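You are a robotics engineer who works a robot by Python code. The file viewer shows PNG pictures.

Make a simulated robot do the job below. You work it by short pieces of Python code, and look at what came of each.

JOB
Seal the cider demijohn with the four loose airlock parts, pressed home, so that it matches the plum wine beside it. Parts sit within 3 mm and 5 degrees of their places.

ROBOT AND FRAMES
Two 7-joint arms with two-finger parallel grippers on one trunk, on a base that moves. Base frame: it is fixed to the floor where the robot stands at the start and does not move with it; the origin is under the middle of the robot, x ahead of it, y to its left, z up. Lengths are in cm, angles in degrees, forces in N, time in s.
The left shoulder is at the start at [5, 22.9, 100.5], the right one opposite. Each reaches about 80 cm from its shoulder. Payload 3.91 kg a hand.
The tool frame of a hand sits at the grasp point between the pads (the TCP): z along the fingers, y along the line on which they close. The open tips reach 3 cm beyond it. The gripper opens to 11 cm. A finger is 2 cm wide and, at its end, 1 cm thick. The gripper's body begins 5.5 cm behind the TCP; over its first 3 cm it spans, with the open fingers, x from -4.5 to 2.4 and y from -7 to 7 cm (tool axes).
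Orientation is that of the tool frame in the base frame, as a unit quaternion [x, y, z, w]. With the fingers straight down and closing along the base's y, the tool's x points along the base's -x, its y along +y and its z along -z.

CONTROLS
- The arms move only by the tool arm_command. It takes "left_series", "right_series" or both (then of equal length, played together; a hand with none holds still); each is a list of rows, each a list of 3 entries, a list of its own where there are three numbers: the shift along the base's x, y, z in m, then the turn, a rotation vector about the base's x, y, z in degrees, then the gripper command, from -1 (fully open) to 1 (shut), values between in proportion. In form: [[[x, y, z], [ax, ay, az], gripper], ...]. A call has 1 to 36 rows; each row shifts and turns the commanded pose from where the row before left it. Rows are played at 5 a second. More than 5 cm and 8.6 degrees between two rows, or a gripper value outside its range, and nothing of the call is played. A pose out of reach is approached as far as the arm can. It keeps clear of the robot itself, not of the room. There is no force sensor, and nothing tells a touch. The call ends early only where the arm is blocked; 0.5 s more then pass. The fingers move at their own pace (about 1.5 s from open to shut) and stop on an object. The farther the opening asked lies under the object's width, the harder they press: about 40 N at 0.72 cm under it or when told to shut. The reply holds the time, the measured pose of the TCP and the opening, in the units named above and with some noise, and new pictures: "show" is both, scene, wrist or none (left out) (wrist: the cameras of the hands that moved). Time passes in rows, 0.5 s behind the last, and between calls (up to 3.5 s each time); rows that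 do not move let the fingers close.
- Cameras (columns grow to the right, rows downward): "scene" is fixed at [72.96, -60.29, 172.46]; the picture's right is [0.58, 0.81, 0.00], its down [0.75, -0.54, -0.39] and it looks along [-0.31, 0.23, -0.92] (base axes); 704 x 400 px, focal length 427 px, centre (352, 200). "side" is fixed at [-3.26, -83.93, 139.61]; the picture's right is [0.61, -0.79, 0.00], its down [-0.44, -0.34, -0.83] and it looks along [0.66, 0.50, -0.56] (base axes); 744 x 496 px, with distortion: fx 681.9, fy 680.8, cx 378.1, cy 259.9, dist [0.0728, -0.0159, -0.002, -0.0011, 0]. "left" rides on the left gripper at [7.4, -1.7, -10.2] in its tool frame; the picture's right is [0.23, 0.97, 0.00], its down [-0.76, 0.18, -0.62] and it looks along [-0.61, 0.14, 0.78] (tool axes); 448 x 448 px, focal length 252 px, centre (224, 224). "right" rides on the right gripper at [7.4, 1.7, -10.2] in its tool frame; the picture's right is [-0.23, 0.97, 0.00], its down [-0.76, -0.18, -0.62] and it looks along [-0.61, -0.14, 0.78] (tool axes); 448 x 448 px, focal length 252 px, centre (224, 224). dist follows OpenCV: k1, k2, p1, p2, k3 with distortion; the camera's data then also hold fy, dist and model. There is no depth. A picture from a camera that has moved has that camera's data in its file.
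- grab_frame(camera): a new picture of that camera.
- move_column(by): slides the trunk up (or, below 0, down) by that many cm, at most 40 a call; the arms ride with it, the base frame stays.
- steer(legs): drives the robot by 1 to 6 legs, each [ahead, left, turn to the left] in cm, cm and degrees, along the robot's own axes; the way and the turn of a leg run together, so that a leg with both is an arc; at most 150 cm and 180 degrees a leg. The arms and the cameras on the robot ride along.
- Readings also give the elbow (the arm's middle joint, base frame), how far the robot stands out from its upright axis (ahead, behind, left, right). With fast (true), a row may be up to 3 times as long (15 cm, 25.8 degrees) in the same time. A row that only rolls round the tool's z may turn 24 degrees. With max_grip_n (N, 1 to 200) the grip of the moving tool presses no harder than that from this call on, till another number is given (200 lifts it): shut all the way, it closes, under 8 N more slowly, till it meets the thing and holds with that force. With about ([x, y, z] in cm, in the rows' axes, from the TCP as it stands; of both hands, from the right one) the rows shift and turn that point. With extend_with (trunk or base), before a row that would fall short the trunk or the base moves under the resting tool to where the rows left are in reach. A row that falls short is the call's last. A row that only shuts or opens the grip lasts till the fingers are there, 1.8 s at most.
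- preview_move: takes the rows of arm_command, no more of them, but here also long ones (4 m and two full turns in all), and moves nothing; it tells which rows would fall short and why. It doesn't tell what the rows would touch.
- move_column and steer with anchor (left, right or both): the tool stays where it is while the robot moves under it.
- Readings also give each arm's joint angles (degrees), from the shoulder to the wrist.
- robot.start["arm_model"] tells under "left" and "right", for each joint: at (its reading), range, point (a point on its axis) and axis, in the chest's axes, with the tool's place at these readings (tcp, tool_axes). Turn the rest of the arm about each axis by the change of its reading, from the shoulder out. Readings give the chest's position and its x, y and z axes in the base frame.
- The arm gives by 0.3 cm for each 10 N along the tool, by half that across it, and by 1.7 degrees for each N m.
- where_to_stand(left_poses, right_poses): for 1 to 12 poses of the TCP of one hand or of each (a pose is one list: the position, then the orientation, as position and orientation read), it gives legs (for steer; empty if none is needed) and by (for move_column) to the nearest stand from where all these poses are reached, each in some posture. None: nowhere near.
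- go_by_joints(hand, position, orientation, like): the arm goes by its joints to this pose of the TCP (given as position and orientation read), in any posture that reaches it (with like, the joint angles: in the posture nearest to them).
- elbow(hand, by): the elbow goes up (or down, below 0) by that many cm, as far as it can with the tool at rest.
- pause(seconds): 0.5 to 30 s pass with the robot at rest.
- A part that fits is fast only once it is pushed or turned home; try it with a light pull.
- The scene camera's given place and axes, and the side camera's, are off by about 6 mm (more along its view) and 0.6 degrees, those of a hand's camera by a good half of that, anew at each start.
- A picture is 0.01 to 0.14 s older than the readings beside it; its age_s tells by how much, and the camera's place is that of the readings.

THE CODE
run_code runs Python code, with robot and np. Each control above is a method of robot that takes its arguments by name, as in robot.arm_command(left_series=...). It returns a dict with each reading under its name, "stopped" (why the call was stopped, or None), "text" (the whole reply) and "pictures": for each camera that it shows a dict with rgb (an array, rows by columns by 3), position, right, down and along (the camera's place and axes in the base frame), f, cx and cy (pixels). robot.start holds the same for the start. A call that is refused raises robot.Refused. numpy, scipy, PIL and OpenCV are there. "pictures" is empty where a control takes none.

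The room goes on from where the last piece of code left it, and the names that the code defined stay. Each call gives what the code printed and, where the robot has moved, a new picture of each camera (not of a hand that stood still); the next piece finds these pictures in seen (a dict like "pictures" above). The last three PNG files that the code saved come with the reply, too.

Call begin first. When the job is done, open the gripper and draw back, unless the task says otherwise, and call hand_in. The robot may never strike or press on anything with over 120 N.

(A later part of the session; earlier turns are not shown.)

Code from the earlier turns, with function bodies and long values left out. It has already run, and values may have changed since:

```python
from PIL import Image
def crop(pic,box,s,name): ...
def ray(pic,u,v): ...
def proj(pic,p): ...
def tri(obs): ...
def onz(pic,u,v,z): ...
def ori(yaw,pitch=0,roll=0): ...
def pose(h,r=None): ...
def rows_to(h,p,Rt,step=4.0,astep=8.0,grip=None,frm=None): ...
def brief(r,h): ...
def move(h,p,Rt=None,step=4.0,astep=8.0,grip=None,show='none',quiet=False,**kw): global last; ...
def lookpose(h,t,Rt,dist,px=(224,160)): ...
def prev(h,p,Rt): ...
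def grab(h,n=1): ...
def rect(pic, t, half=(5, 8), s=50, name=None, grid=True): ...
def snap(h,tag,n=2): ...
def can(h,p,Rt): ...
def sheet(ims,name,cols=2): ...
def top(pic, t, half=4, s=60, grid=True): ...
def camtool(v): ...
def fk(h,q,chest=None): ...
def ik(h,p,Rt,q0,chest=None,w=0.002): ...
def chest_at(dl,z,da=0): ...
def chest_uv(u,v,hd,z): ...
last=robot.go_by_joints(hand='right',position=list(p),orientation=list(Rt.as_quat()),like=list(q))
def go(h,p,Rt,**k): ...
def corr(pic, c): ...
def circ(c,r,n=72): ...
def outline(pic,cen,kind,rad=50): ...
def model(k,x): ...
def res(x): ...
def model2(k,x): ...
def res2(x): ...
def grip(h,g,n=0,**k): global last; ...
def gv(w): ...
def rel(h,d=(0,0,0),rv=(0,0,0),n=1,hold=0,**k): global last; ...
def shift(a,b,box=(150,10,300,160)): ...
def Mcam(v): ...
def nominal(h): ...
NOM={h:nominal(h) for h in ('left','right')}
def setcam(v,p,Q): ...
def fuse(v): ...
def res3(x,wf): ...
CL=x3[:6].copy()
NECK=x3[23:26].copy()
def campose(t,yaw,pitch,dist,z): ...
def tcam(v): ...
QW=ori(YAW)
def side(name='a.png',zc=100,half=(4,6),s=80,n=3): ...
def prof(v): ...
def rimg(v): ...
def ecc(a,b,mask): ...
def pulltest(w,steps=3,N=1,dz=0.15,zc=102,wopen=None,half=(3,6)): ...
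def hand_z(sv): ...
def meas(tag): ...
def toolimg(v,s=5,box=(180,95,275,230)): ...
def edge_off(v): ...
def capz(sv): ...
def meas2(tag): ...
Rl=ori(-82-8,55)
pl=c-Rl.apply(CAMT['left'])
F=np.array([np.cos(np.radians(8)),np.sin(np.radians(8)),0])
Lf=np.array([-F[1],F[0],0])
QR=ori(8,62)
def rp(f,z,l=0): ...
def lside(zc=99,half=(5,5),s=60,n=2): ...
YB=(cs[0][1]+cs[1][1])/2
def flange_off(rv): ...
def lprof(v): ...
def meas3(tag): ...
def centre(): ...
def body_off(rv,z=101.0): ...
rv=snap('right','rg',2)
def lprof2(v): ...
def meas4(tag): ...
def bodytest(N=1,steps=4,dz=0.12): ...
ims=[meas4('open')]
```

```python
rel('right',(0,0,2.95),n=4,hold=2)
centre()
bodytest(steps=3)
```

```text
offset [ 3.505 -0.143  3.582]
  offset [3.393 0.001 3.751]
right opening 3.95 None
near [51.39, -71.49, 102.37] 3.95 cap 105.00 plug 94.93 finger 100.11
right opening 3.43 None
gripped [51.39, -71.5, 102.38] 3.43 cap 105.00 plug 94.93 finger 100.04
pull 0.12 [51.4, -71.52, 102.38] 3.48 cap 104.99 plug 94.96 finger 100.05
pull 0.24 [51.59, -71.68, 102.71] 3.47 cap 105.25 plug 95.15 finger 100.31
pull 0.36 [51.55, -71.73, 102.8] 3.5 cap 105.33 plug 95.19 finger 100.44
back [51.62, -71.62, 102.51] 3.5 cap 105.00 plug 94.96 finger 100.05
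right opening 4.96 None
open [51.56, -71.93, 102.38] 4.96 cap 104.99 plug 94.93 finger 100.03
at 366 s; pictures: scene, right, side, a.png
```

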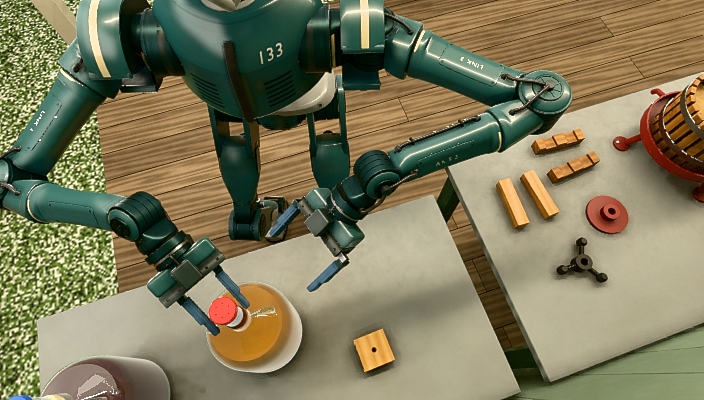

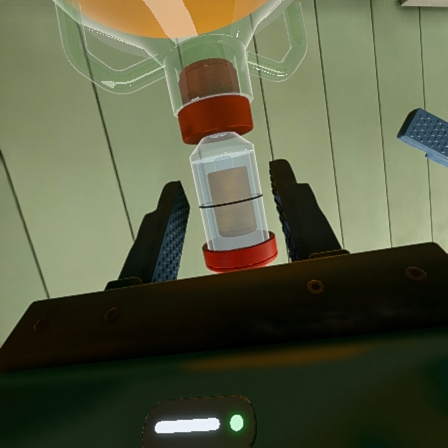

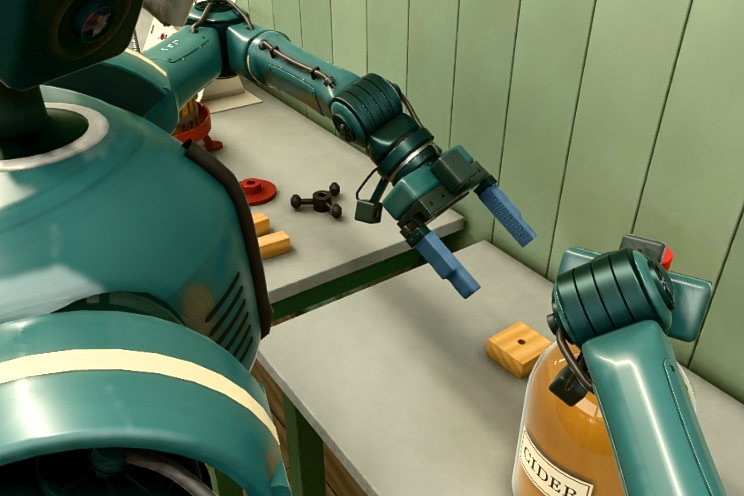

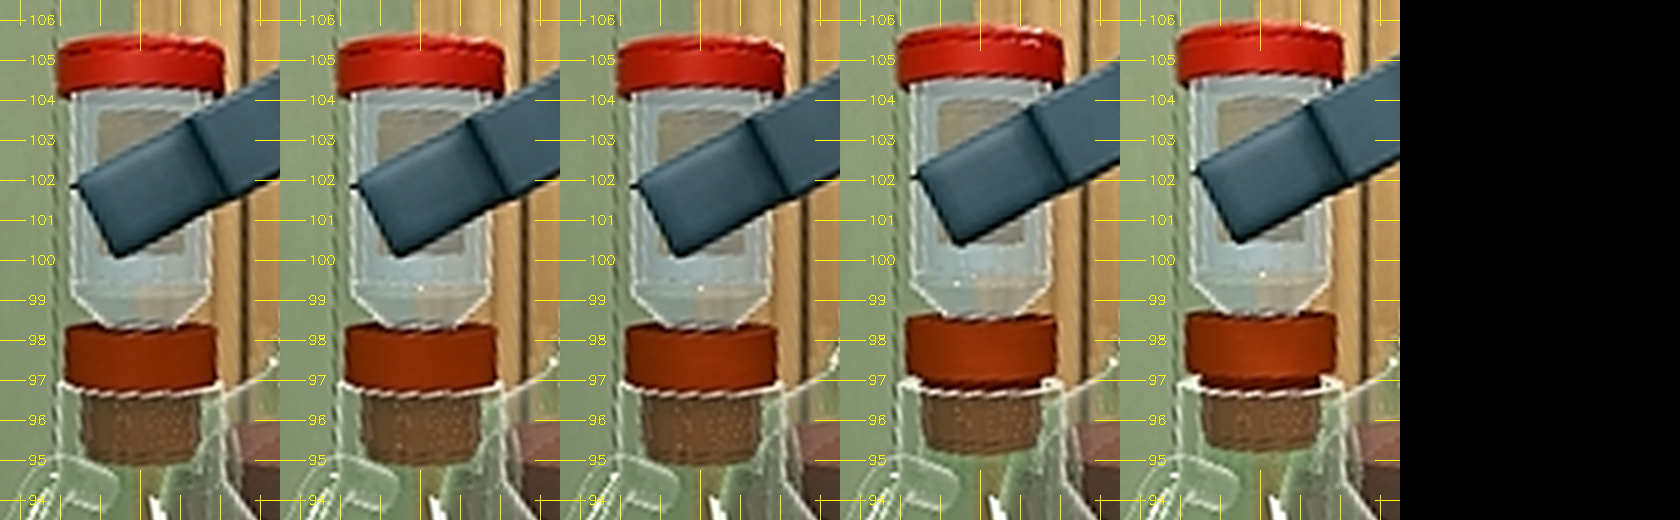

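```python
rel('right',(0,0,-2.8),n=4,hold=3)
centre(); rel('right',(0,0,0),n=4); centre(); ims=[meas4('open')]
grip('right',gv(4.2))
grip('right',1.0,n=3,max_grip_n=200); ims.append(meas4('gripped'))
rv0=snap('right','rg',2)
rel('right',(0,0,2.3),n=8,hold=3); brief(last,'right')
v,a=lside(100,(4,7),55)
rv=snap('right','rg',2); print(flange_off(rv0))
tt,Qc=NOM['right']; vc=setcam(rv,rv['tcp']+rv['Q'].apply(tt+[0,-YB,0]),rv['Q']*Qc)
sheet([a,rect(vc,(NECK[0],NECK[1],98),(4,4),90)],'a.png',2)
```

```text
offset [1.045 0.123 2.291]
  offset [ 1.061 -0.001  2.284]
  offset [ 1.062 -0.013  2.283]
  offset [ 1.061 -0.006  2.284]
open [51.6, -71.59, 99.62] 4.96 cap 104.98 plug 94.92 finger 97.03
right opening 4.16 None
right opening 3.62 None
gripped [51.6, -71.6, 99.62] 3.62 cap 104.98 plug 94.92 finger 97.19
right t 373.5 pos [ 51.54 -71.6  101.96] q [-0.061, 0.857, 0.032, 0.511] open 3.62 J [65.7, 40.0, -65.6, 120.4, -137.8, 54.5, -141.0] stopped None
(array([1.06 , 0.01 , 2.286]), np.float64(3.94))
at 374 s; pictures: scene, right, side, a.png
```

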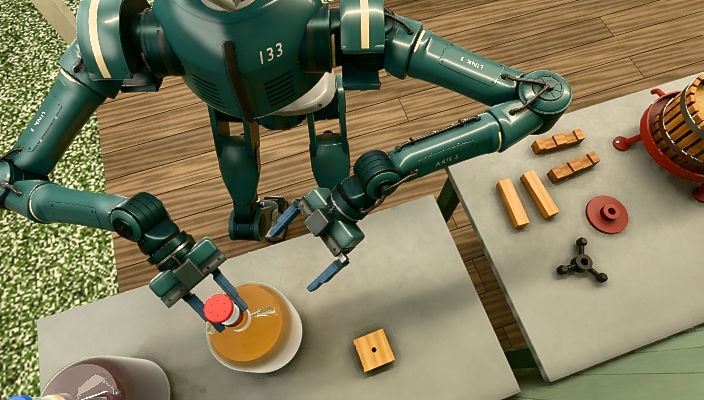

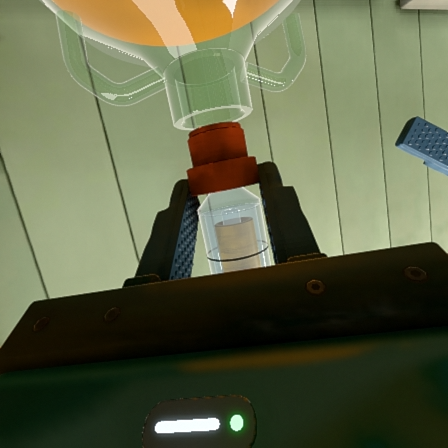

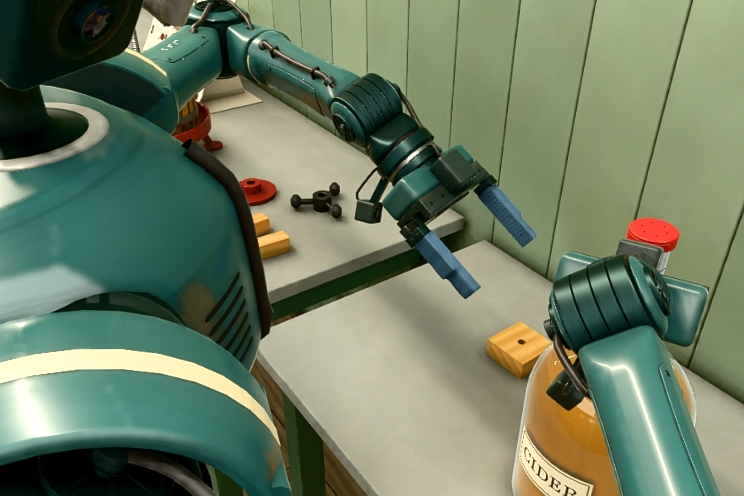

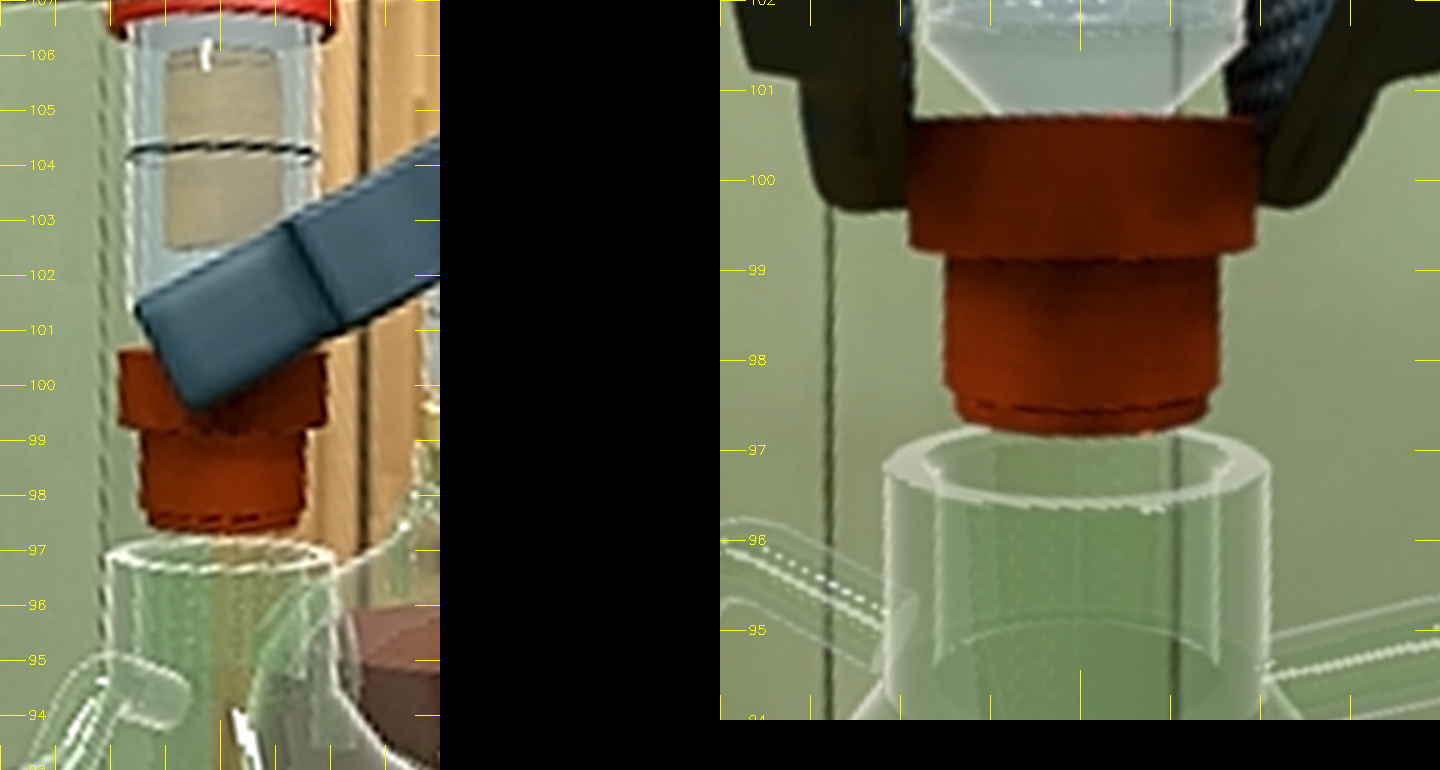

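```python
rel('right',Lf*0.04+F*0.03+[0,0,-1.1],n=5,hold=1); brief(last,'right')
ims=[meas4('entering')]
if last['right_position'][2]<101.15:
    rel('right',(0,0,-1.2),n=5,hold=1); ims.append(meas4('seat'))
    rel('right',F*0.08+[0,0,-0.9],n=6,hold=6); ims.append(meas4('press'))
    rel('right',F*-0.07+[0,0,0.75],n=6,hold=2); ims.append(meas4('light'))
    grip('right',gv(5.0),n=2); ims.append(meas4('open'))
    sheet(ims,'b.png',6)
    rel('right',(0,0,2.95),n=4,hold=4)
    centre(); rel('right',(0,0,0),n=4); centre()
    bodytest(steps=3)
else: sheet(ims,'b.png',6)
```

```text
right t 375.0 pos [ 51.54 -71.66 100.93] q [-0.062, 0.856, 0.034, 0.512] open 3.62 J [64.2, 40.2, -66.2, 120.2, -139.4, 53.3, -140.9] stopped None
entering [51.54, -71.66, 100.93] 3.62 cap 106.23 plug 95.18 finger 98.42
seat [51.61, -71.68, 99.79] 3.62 cap 105.06 plug 95.01 finger 97.25
press [51.48, -71.59, 99.48] 3.62 cap 104.92 plug 94.89 finger 97.09
light [51.5, -71.59, 99.5] 3.62 cap 104.97 plug 94.92 finger 97.12
right opening 5.01 None
open [51.53, -71.66, 99.38] 5.01 cap 104.98 plug 94.92 finger 96.76
  offset [3.508 0.108 3.67 ]
  offset [ 3.456 -0.101  3.662]
  offset [3.605 0.044 3.618]
  offset [3.599 0.059 3.628]
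  offset [3.6   0.054 3.627]
  offset [3.6   0.052 3.627]
  offset [ 3.47  -0.096  3.636]
  offset [3.595 0.052 3.509]
right opening 3.9 None
near [51.65, -71.58, 102.44] 3.9 cap 105.00 plug 94.93 finger 100.02
right opening 3.47 None
gripped [51.66, -71.62, 102.44] 3.47 cap 105.00 plug 94.92 finger 100.06
pull 0.12 [51.66, -71.62, 102.44] 3.47 cap 105.00 plug 94.93 finger 100.06
pull 0.24 [51.59, -71.53, 102.49] 3.47 cap 105.00 plug 94.93 finger 100.29
pull 0.36 [51.68, -71.5, 102.62] 3.47 cap 105.08 plug 95.03 finger 100.18
back [51.54, -71.68, 102.55] 3.47 cap 104.98 plug 94.92 finger 100.06
right opening 4.95 None
open [51.66, -71.57, 102.41] 4.95 cap 104.99 plug 94.94 finger 99.94
at 398 s; pictures: scene, right, side, b.png, a.png
```

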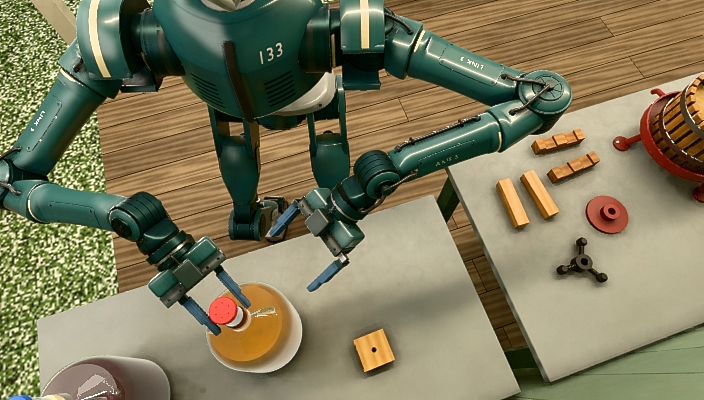

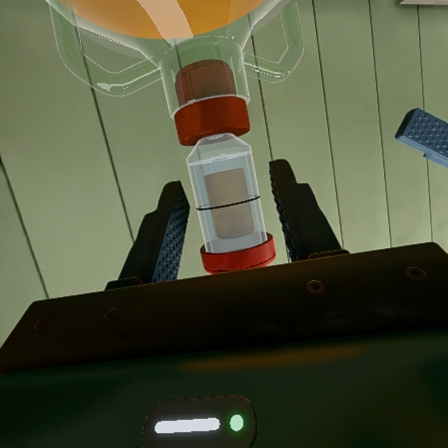

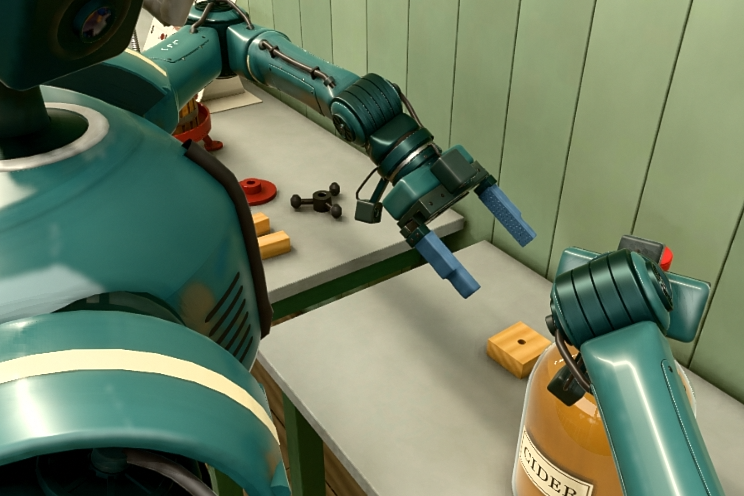

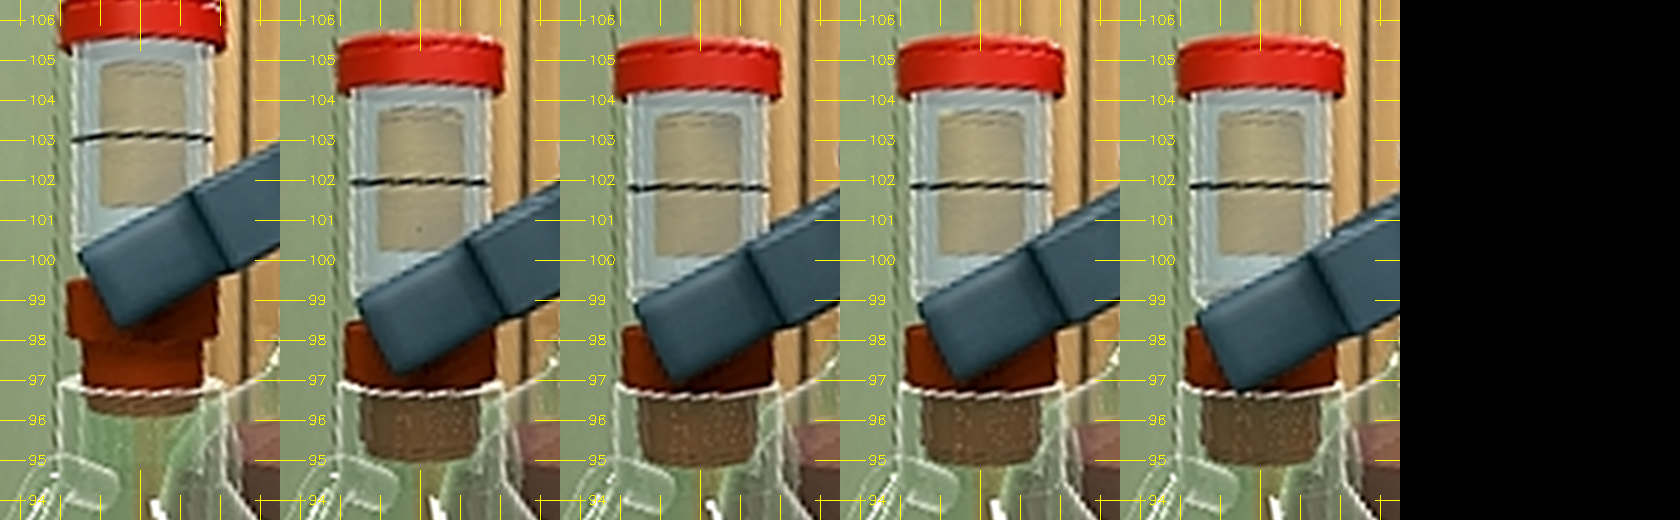

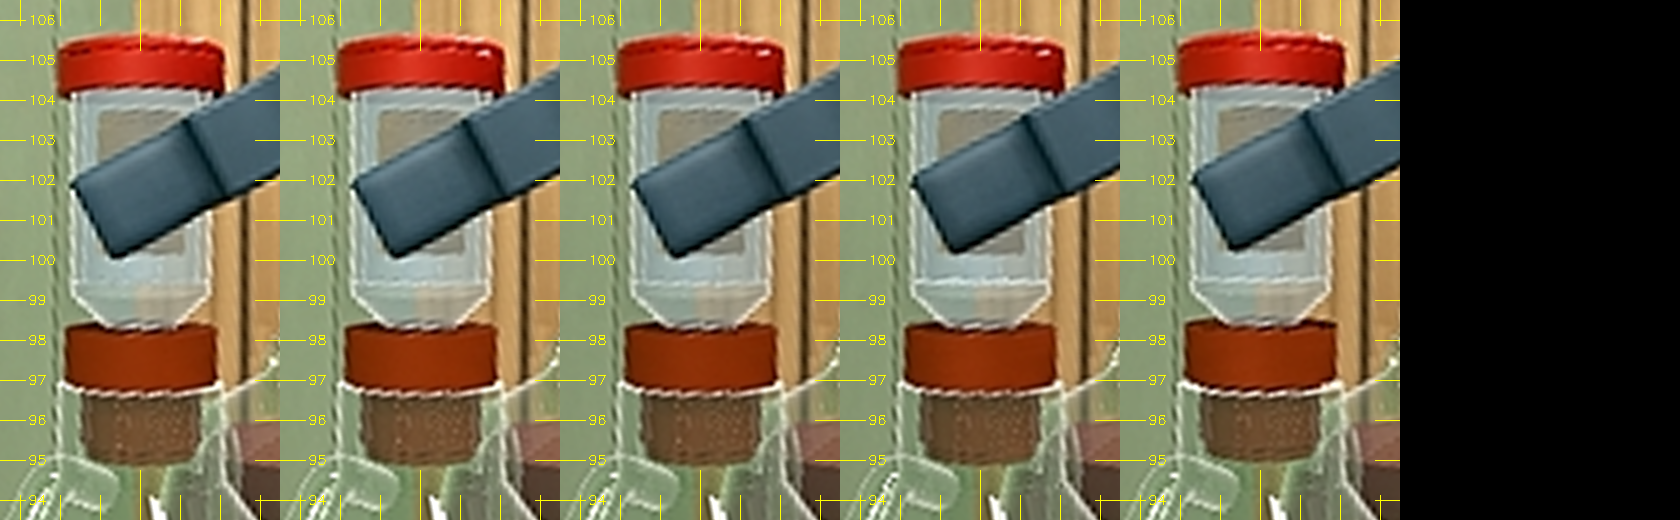

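```python
rel('right',(0,0,-0.4),n=2,hold=3)
rv=snap('right','rg',2); print(flange_off(rv))
bodytest(steps=2,dz=0.4)
```

```text
(array([ 3.26 , -0.017,  3.39 ]), np.float64(3.82))
right opening 3.98 None
near [51.67, -71.56, 102.08] 3.98 cap 104.99 plug 94.93 finger 99.63
right opening 3.45 None
gripped [51.66, -71.57, 102.07] 3.45 cap 105.00 plug 94.93 finger 99.63
pull 0.40 [51.59, -71.57, 102.41] 3.45 cap 105.32 plug 95.17 finger 99.90
pull 0.80 [51.61, -71.51, 102.78] 3.43 cap 105.80 plug 95.52 finger 100.41
back [51.67, -71.57, 102.01] 3.43 cap 104.99 plug 94.94 finger 99.60
right opening 4.95 None
open [51.66, -71.58, 102.0] 4.95 cap 105.00 plug 94.94 finger 99.52
at 405 s; pictures: scene, right, side, a.png
```

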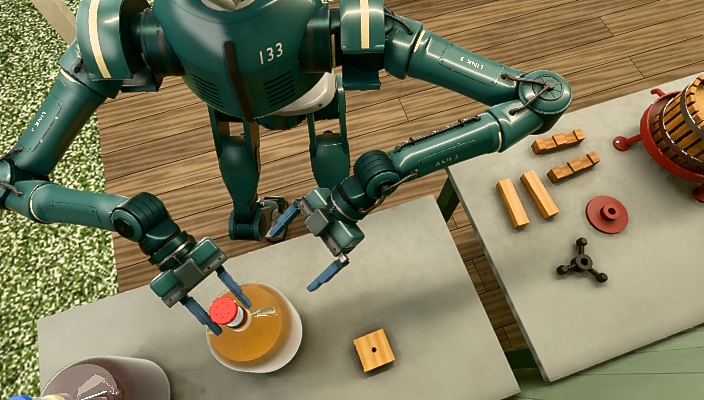

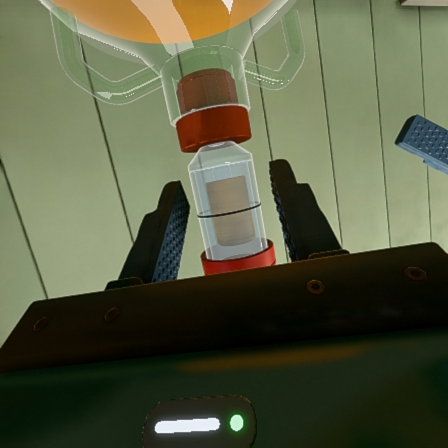

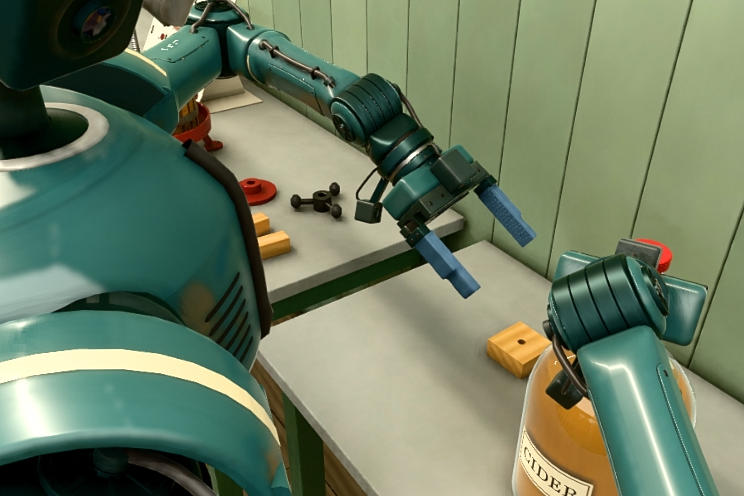

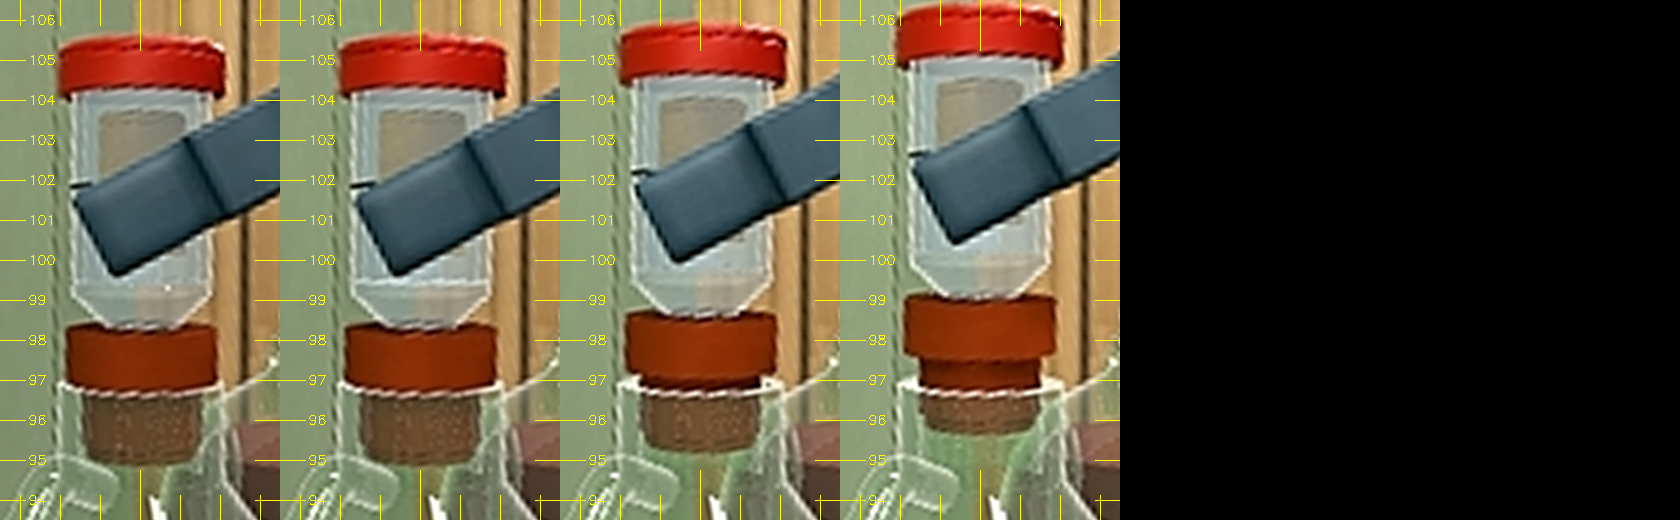

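```python
rel('right',F*-6,n=4,hold=1)
p,Rt=campose(NECK,8,62,25,101)
go('right',p,Rt,step=2.5,grip=-1.0)
go('left',(51,-54,111),ori(-88,35))
go('left',(52,-56,114),QW,grip=gv(0.8))
go('left',(NECK[0],NECK[1],113),QW,step=3)
go('left',(NECK[0],NECK[1],109.3),QW,step=1)
RV0=snap('right','side0',3)
a=meas2('above')
v=snap('left','x',2); b=top(tcam(v),(v['tcp'][0],v['tcp'][1],105.35),3,80)
sheet([a,b],'a.png')
```

```text
right t 407.3 pos [ 40.98 -73.05 102.54] q [-0.117, 0.85, 0.068, 0.509] open 11.02 J [62.9, 63.4, -62.9, 136.6, -122.3, 43.0, -150.9] stopped None
left t 408.4 pos [ 51.   -54.18 110.84] q [0.663, 0.686, -0.208, 0.217] open 10.99 J [110.8, 56.2, -84.6, 126.0, 101.4, -68.0, 20.0] stopped None
left t 409.9 pos [ 52.01 -55.95 114.29] q [0.653, 0.757, -0.003, 0.0] open 0.72 J [118.5, 30.9, -89.6, 96.9, 116.7, -101.3, 21.6] stopped None
left t 411.5 pos [ 52.89 -71.12 112.75] q [0.657, 0.754, 0.0, 0.0] open 0.72 J [113.3, 2.2, -92.1, 58.1, 110.7, -101.3, 9.9] stopped None
left t 412.7 pos [ 53.21 -71.52 109.18] q [0.657, 0.754, 0.0, 0.001] open 0.72 J [110.9, 3.1, -94.5, 61.1, 109.9, -97.2, 10.8] stopped None
above [53.21, -71.52, 109.18] 0.72 {'line': 101.94, 'bung': 98.46} cap [(104.28, 105.44), (104.3, 105.5)]
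at 413 s; pictures: scene, right, left, side, a.png
```

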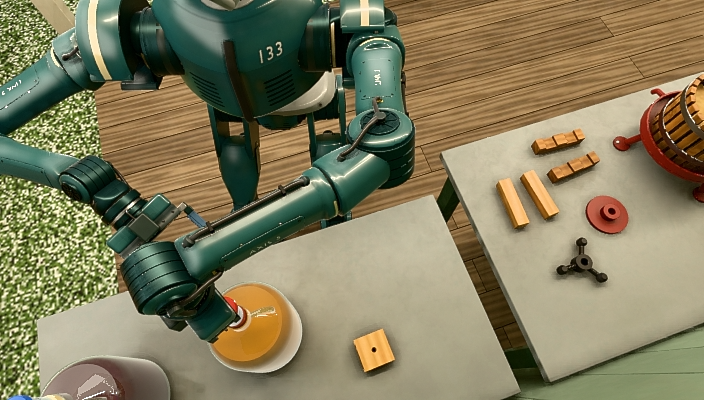

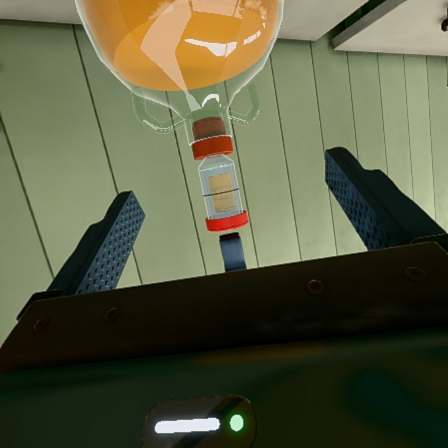

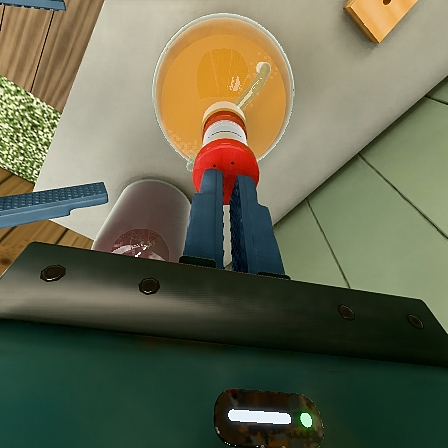

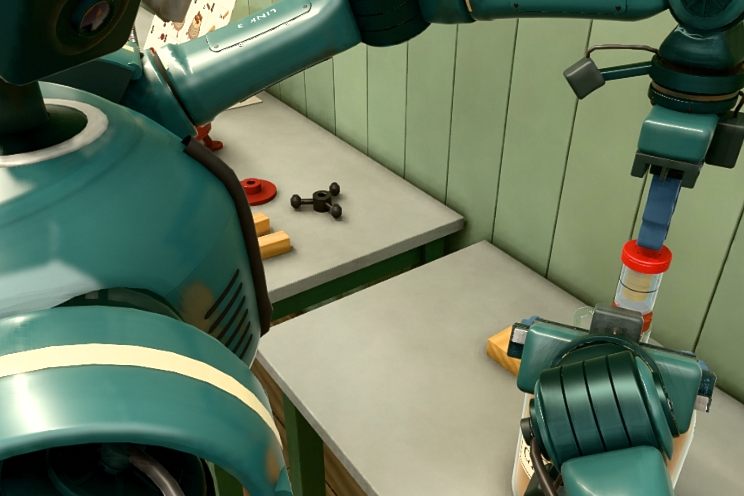

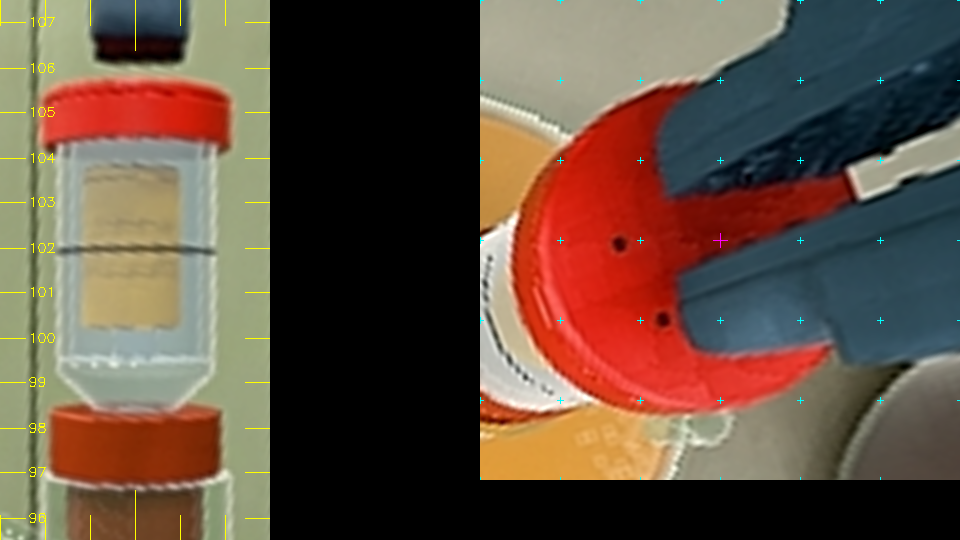

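```python
rel('left',(0,0.13,-0.7),n=3,hold=1); ims=[meas2('touch')]
rel('left',(0,0,-1.05),n=6,hold=2); ims.append(meas2('press 1.0'))
rel('left',(0,0,-0.9),n=8,hold=6); ims.append(meas2('press 1.9')); print(last['stopped'],last['left_orientation'])
rel('left',(0,0,2.8),n=12,hold=2); ims.append(meas2('off'))
sheet(ims,'b.png',4)
grip('left',gv(5.4))
v=snap('left','x',2); Image.fromarray(top(tcam(v),(v['tcp'][0],v['tcp'][1],105.35),3,80)).save('a.png'); brief(last,'left')
```

```text
touch [53.22, -71.35, 108.5] 0.72 {'line': 101.95, 'bung': 98.46} cap [(104.28, 105.42), (104.32, 105.5)]
press 1.0 [53.17, -71.27, 108.33] 0.72 {'line': 101.92, 'bung': 98.46} cap [(104.26, 105.36), (104.28, 105.48)]
press 1.9 [53.17, -71.26, 108.31] 0.72 {'line': 101.81, 'bung': 98.36} cap [(104.14, 105.24), (104.18, 105.38)]
None [0.656, 0.755, -0.002, 0.005]
off [53.26, -71.38, 109.33] 0.72 {'line': 101.92, 'bung': 98.46} cap [(104.26, 105.42), (104.28, 105.48)]
left opening 5.35 None
left t 422.1 pos [ 53.24 -71.37 109.38] q [0.657, 0.754, 0.0, 0.0] open 5.35 J [111.2, 3.1, -95.0, 61.0, 110.3, -97.0, 10.5] stopped None
at 422 s; pictures: scene, left, side, b.png, a.png
```

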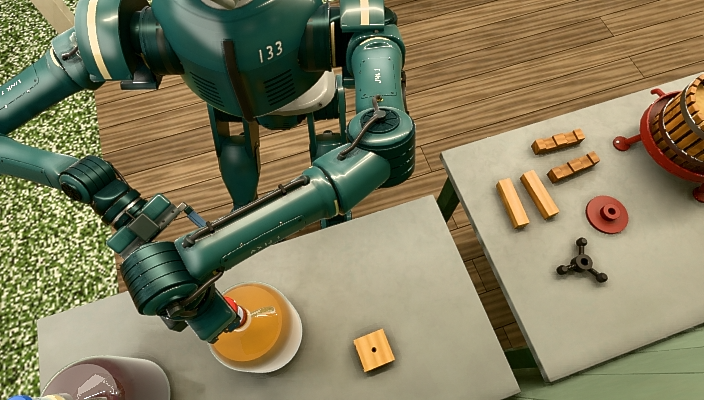

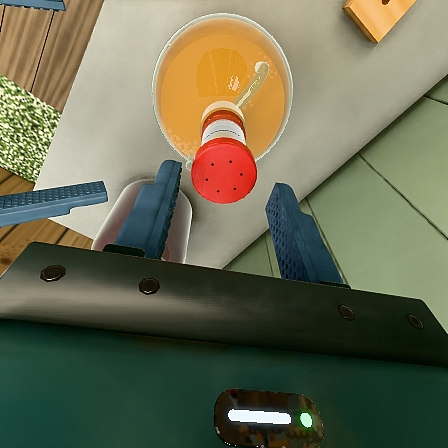

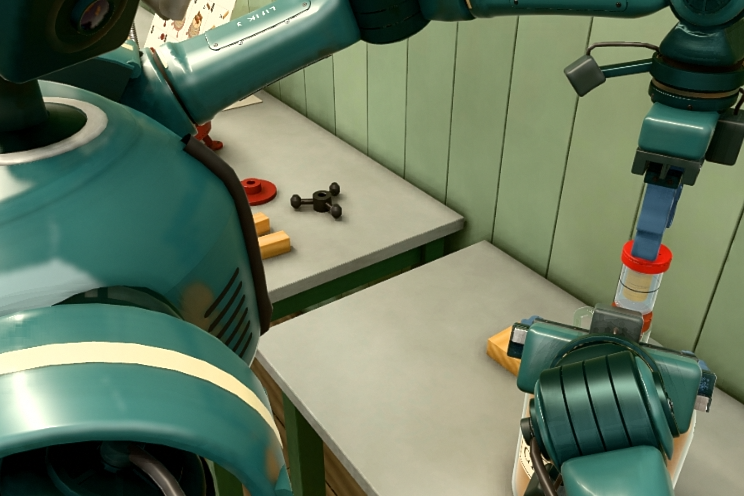

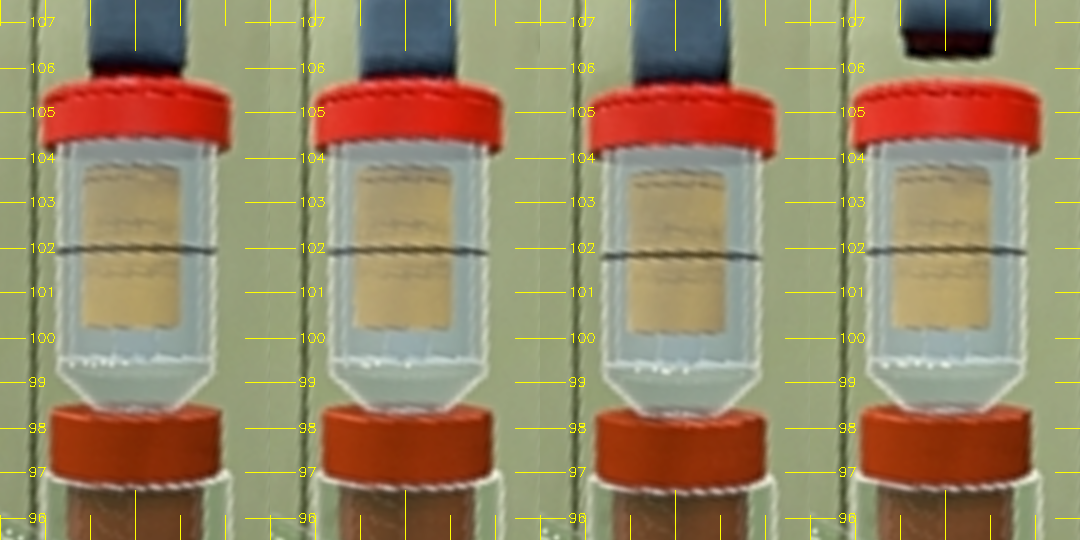

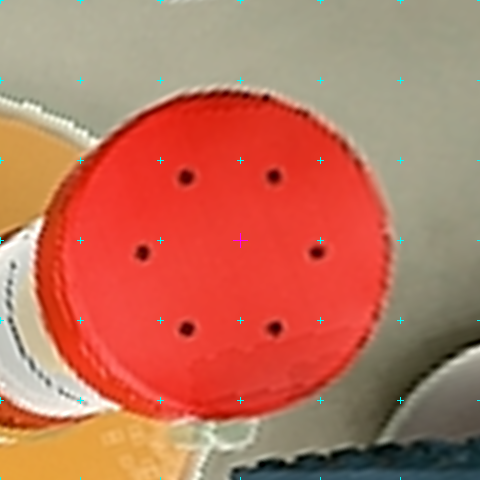

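```python
rel('left',(-0.15,0.08,-2.2),n=4,hold=3)
v=snap('left','x',2); Image.fromarray(top(tcam(v),(v['tcp'][0],v['tcp'][1],105.35),3,80)).save('b.png')
grip('left',gv(4.65)); grip('left',1.0,n=3,max_grip_n=1); ims=[meas2('gripped')]
for i in range(2):
    rel('left',(0,0,0.35),n=3,hold=2); ims.append(meas2('pull'))
rel('left',(0,0,-0.7),n=4,hold=2); ims.append(meas2('back'))
grip('left',gv(5.6),max_grip_n=200); ims.append(meas2('open'))
sheet(ims,'a.png',5)
```

```text
left opening 4.65 None
left opening 4.15 None
gripped [52.91, -71.21, 107.28] 4.15 {'line': 101.96, 'bung': 98.5} cap [(104.32, 105.48), (104.38, 105.52)]
pull [52.9, -71.41, 107.51] 4.15 {'line': 102.23, 'bung': 98.74} cap [(104.58, 105.7), (104.58, 105.82)]
pull [53.05, -71.34, 107.92] 4.15 {'line': 102.57, 'bung': 99.06} cap [(104.86, 106.04), (105.0, 106.14)]
back [53.05, -71.37, 107.3] 4.15 {'line': 101.95, 'bung': 98.48} cap [(104.3, 105.38), (104.36, 105.5)]
left opening 5.64 None
open [53.13, -71.33, 107.2] 5.64 {'line': 101.94, 'bung': 98.46} cap [(104.28, 105.42), (104.34, 105.5)]
at 430 s; pictures: scene, left, side, b.png, a.png
```

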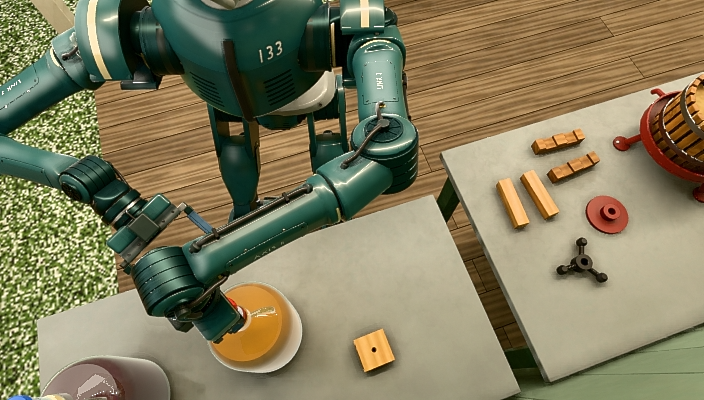

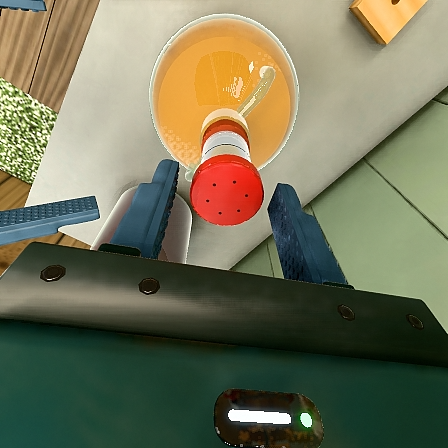

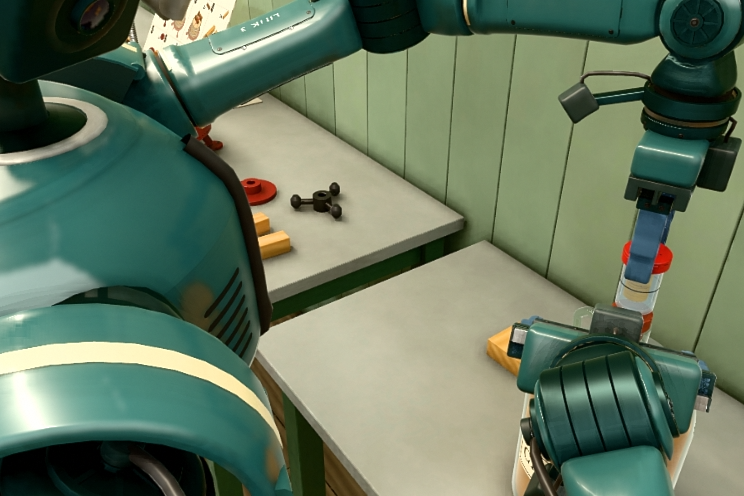

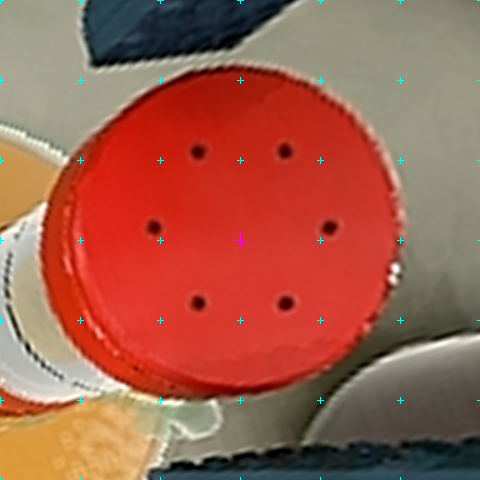

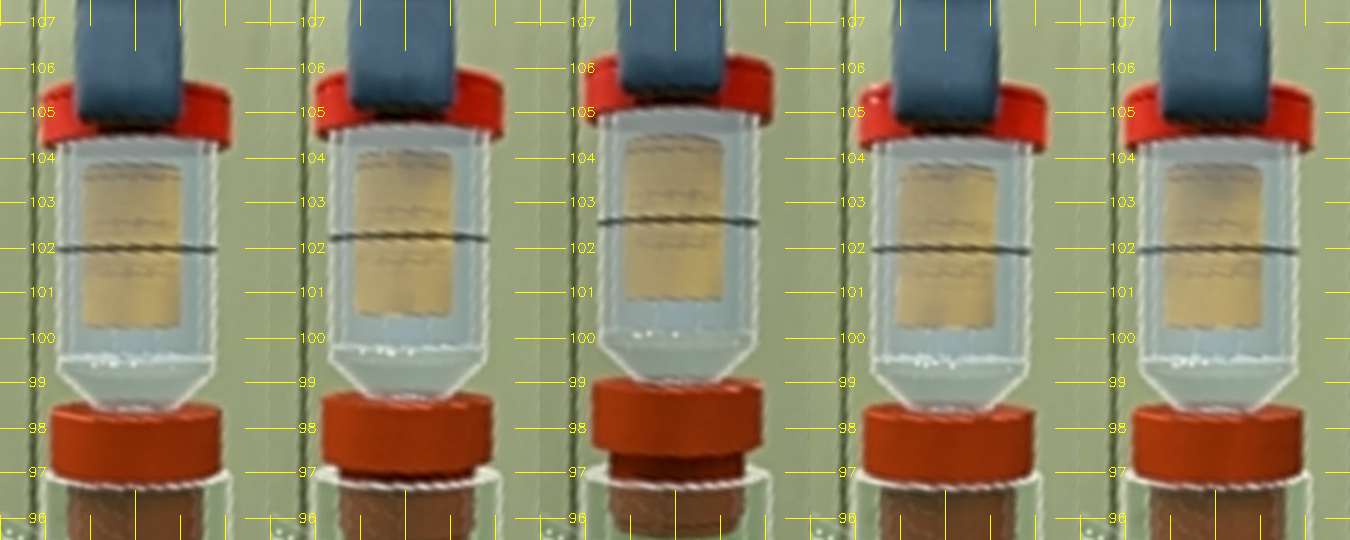

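```python
rel('left',(0.05,0,2.2),n=3,hold=1)
grip('left',gv(0.8))
z=last['left_position'][2]
rel('left',(0,0,108.5-z),n=3,hold=1)
rel('left',(0,0,-1.1),n=6,hold=4); meas2('press')
rel('left',(0,0,2),n=8); rel('left',(0,0,5),n=3)
go('left',(52,-52,115),QW,grip=-1.0)
if go('left',(pl[0],pl[1]+2,111),ori(-88,40)): go('left',pl,Rl,step=2.5)
LS0=corr(fuse(snap('left','lside',3)),CL)
go('right',rp(-10,101.5),QR,step=2,grip=gv(5.8))
go('right',rp(-5.5,99.65),QR,step=1.5)
rv=snap('right','rg',2); off=flange_off(rv); print(off)
v,a=lside(100,(8,7),45)
b=np.array(Image.fromarray(rv['rgb']).crop((130,110,320,290)).rotate(180).resize((665,630),Image.LANCZOS))
sheet([a,b],'a.png')
```

```text
left opening 0.81 None
press [53.1, -71.39, 108.3] 0.81 {'line': 101.88, 'bung': 98.42} cap [(104.2, 105.28), (104.3, 105.48)]
left t 439.5 pos [ 52.01 -51.89 114.91] q [0.656, 0.755, 0.0, 0.001] open 11.01 J [120.9, 37.5, -89.3, 102.8, 118.6, -102.9, 21.2] stopped None
left t 441.1 pos [ 51.09 -54.37 111.24] q [0.651, 0.679, -0.235, 0.244] open 11.01 J [109.7, 58.2, -83.9, 127.8, 99.2, -63.7, 20.9] stopped None
left t 442.5 pos [ 50.71 -56.12 100.56] q [0.629, 0.625, -0.327, 0.328] open 11.01 J [90.2, 64.8, -93.9, 135.6, 65.1, -35.0, 27.1] stopped None
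right t 443.5 pos [ 43.06 -72.66 101.54] q [-0.06, 0.854, 0.04, 0.515] open 5.76 J [58.7, 56.1, -62.1, 136.0, -137.7, 50.9, -138.4] stopped None
right t 444.7 pos [ 47.78 -72.23  99.73] q [-0.063, 0.856, 0.037, 0.512] open 5.76 J [59.2, 47.0, -64.8, 127.1, -141.2, 51.3, -140.1] stopped None
(array([-0.667,  0.03 ,  5.743]), np.float64(3.78))
at 445 s; pictures: scene, right, left, side, a.png
```

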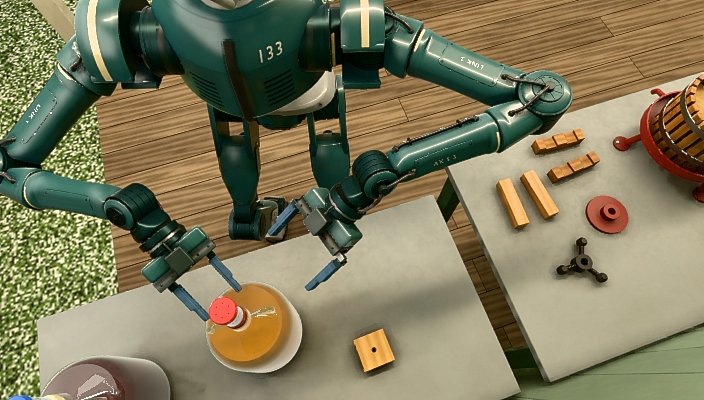

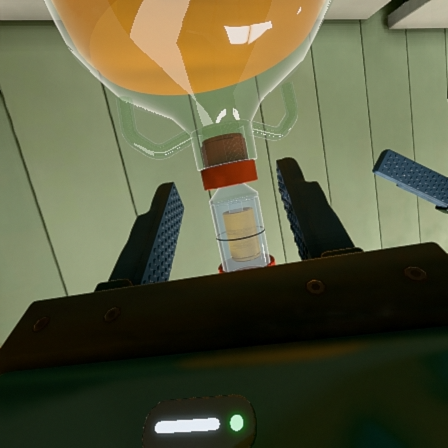

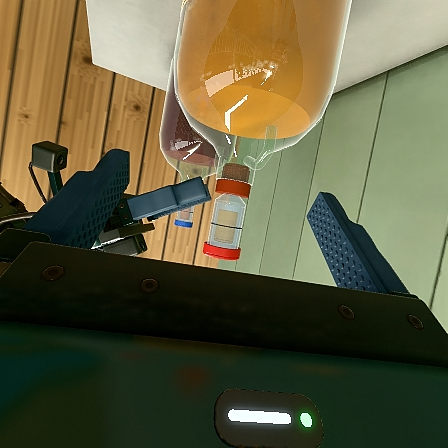

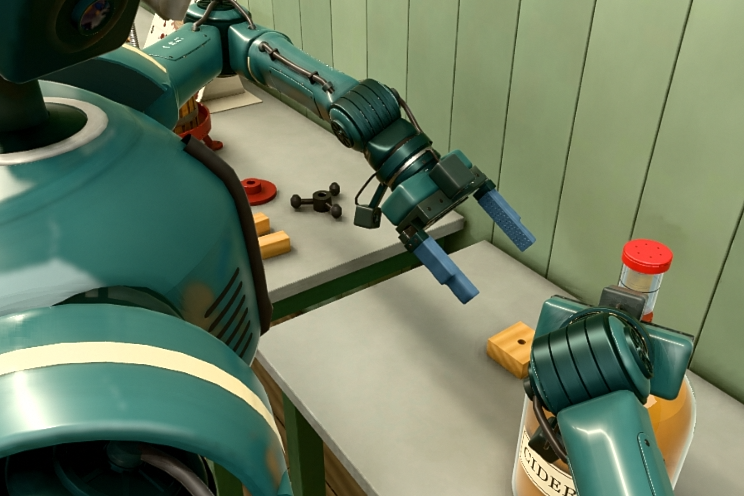

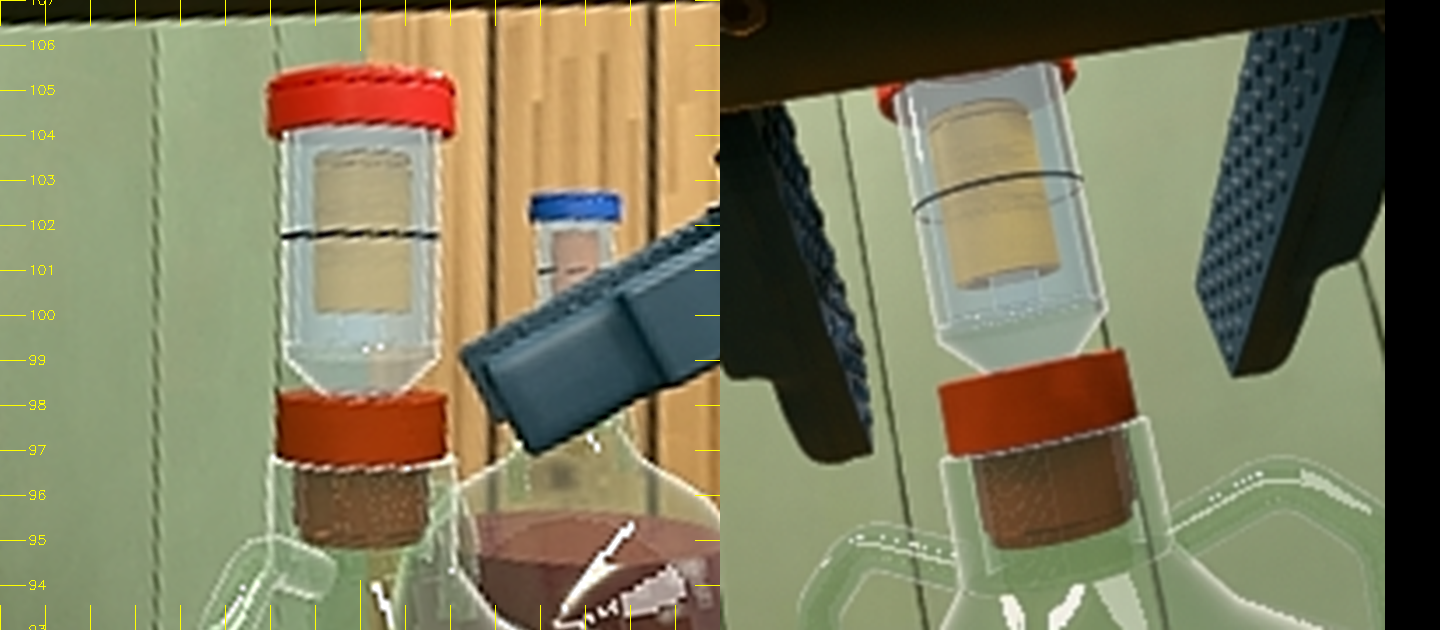

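```python
rel('right',F*3.8+[0,0,-0.1],n=6,hold=3); brief(last,'right')
grip('right',gv(4.8))
centre(); ims=[meas4('open')]
grip('right',gv(4.2))
grip('right',1.0,n=3,max_grip_n=200); ims.append(meas4('gripped'))
rel('right',(0,0,2.1),n=8,hold=3); brief(last,'right')
v,a=lside(100,(4,7),55)
rv=snap('right','rg',2)
tt,Qc=NOM['right']; vc=setcam(rv,rv['tcp']+rv['Q'].apply(tt+[0,-YB,0]),rv['Q']*Qc)
sheet([a,rect(vc,(NECK[0],NECK[1],98),(4,4),90)],'a.png',2)
```

```text
right t 446.6 pos [ 51.36 -71.72  99.64] q [-0.063, 0.855, 0.037, 0.513] open 5.76 J [61.4, 40.4, -66.0, 119.7, -141.1, 51.3, -141.7] stopped None
right opening 4.77 None
  offset [0.961 0.103 2.511]
  offset [0.97  0.102 2.516]
  offset [ 0.875 -0.052  2.481]
  offset [ 0.889 -0.05   2.477]
open [51.34, -71.7, 99.55] 4.77 cap 104.91 plug 94.86 finger 96.99
right opening 4.26 None
right opening 3.65 None
gripped [51.32, -71.71, 99.56] 3.65 cap 104.91 plug 94.87 finger 97.08
right t 454.1 pos [ 51.49 -71.75 101.51] q [-0.061, 0.855, 0.035, 0.513] open 3.61 J [63.8, 40.1, -65.0, 120.2, -138.8, 53.6, -141.5] stopped None
at 454 s; pictures: scene, right, side, a.png
```

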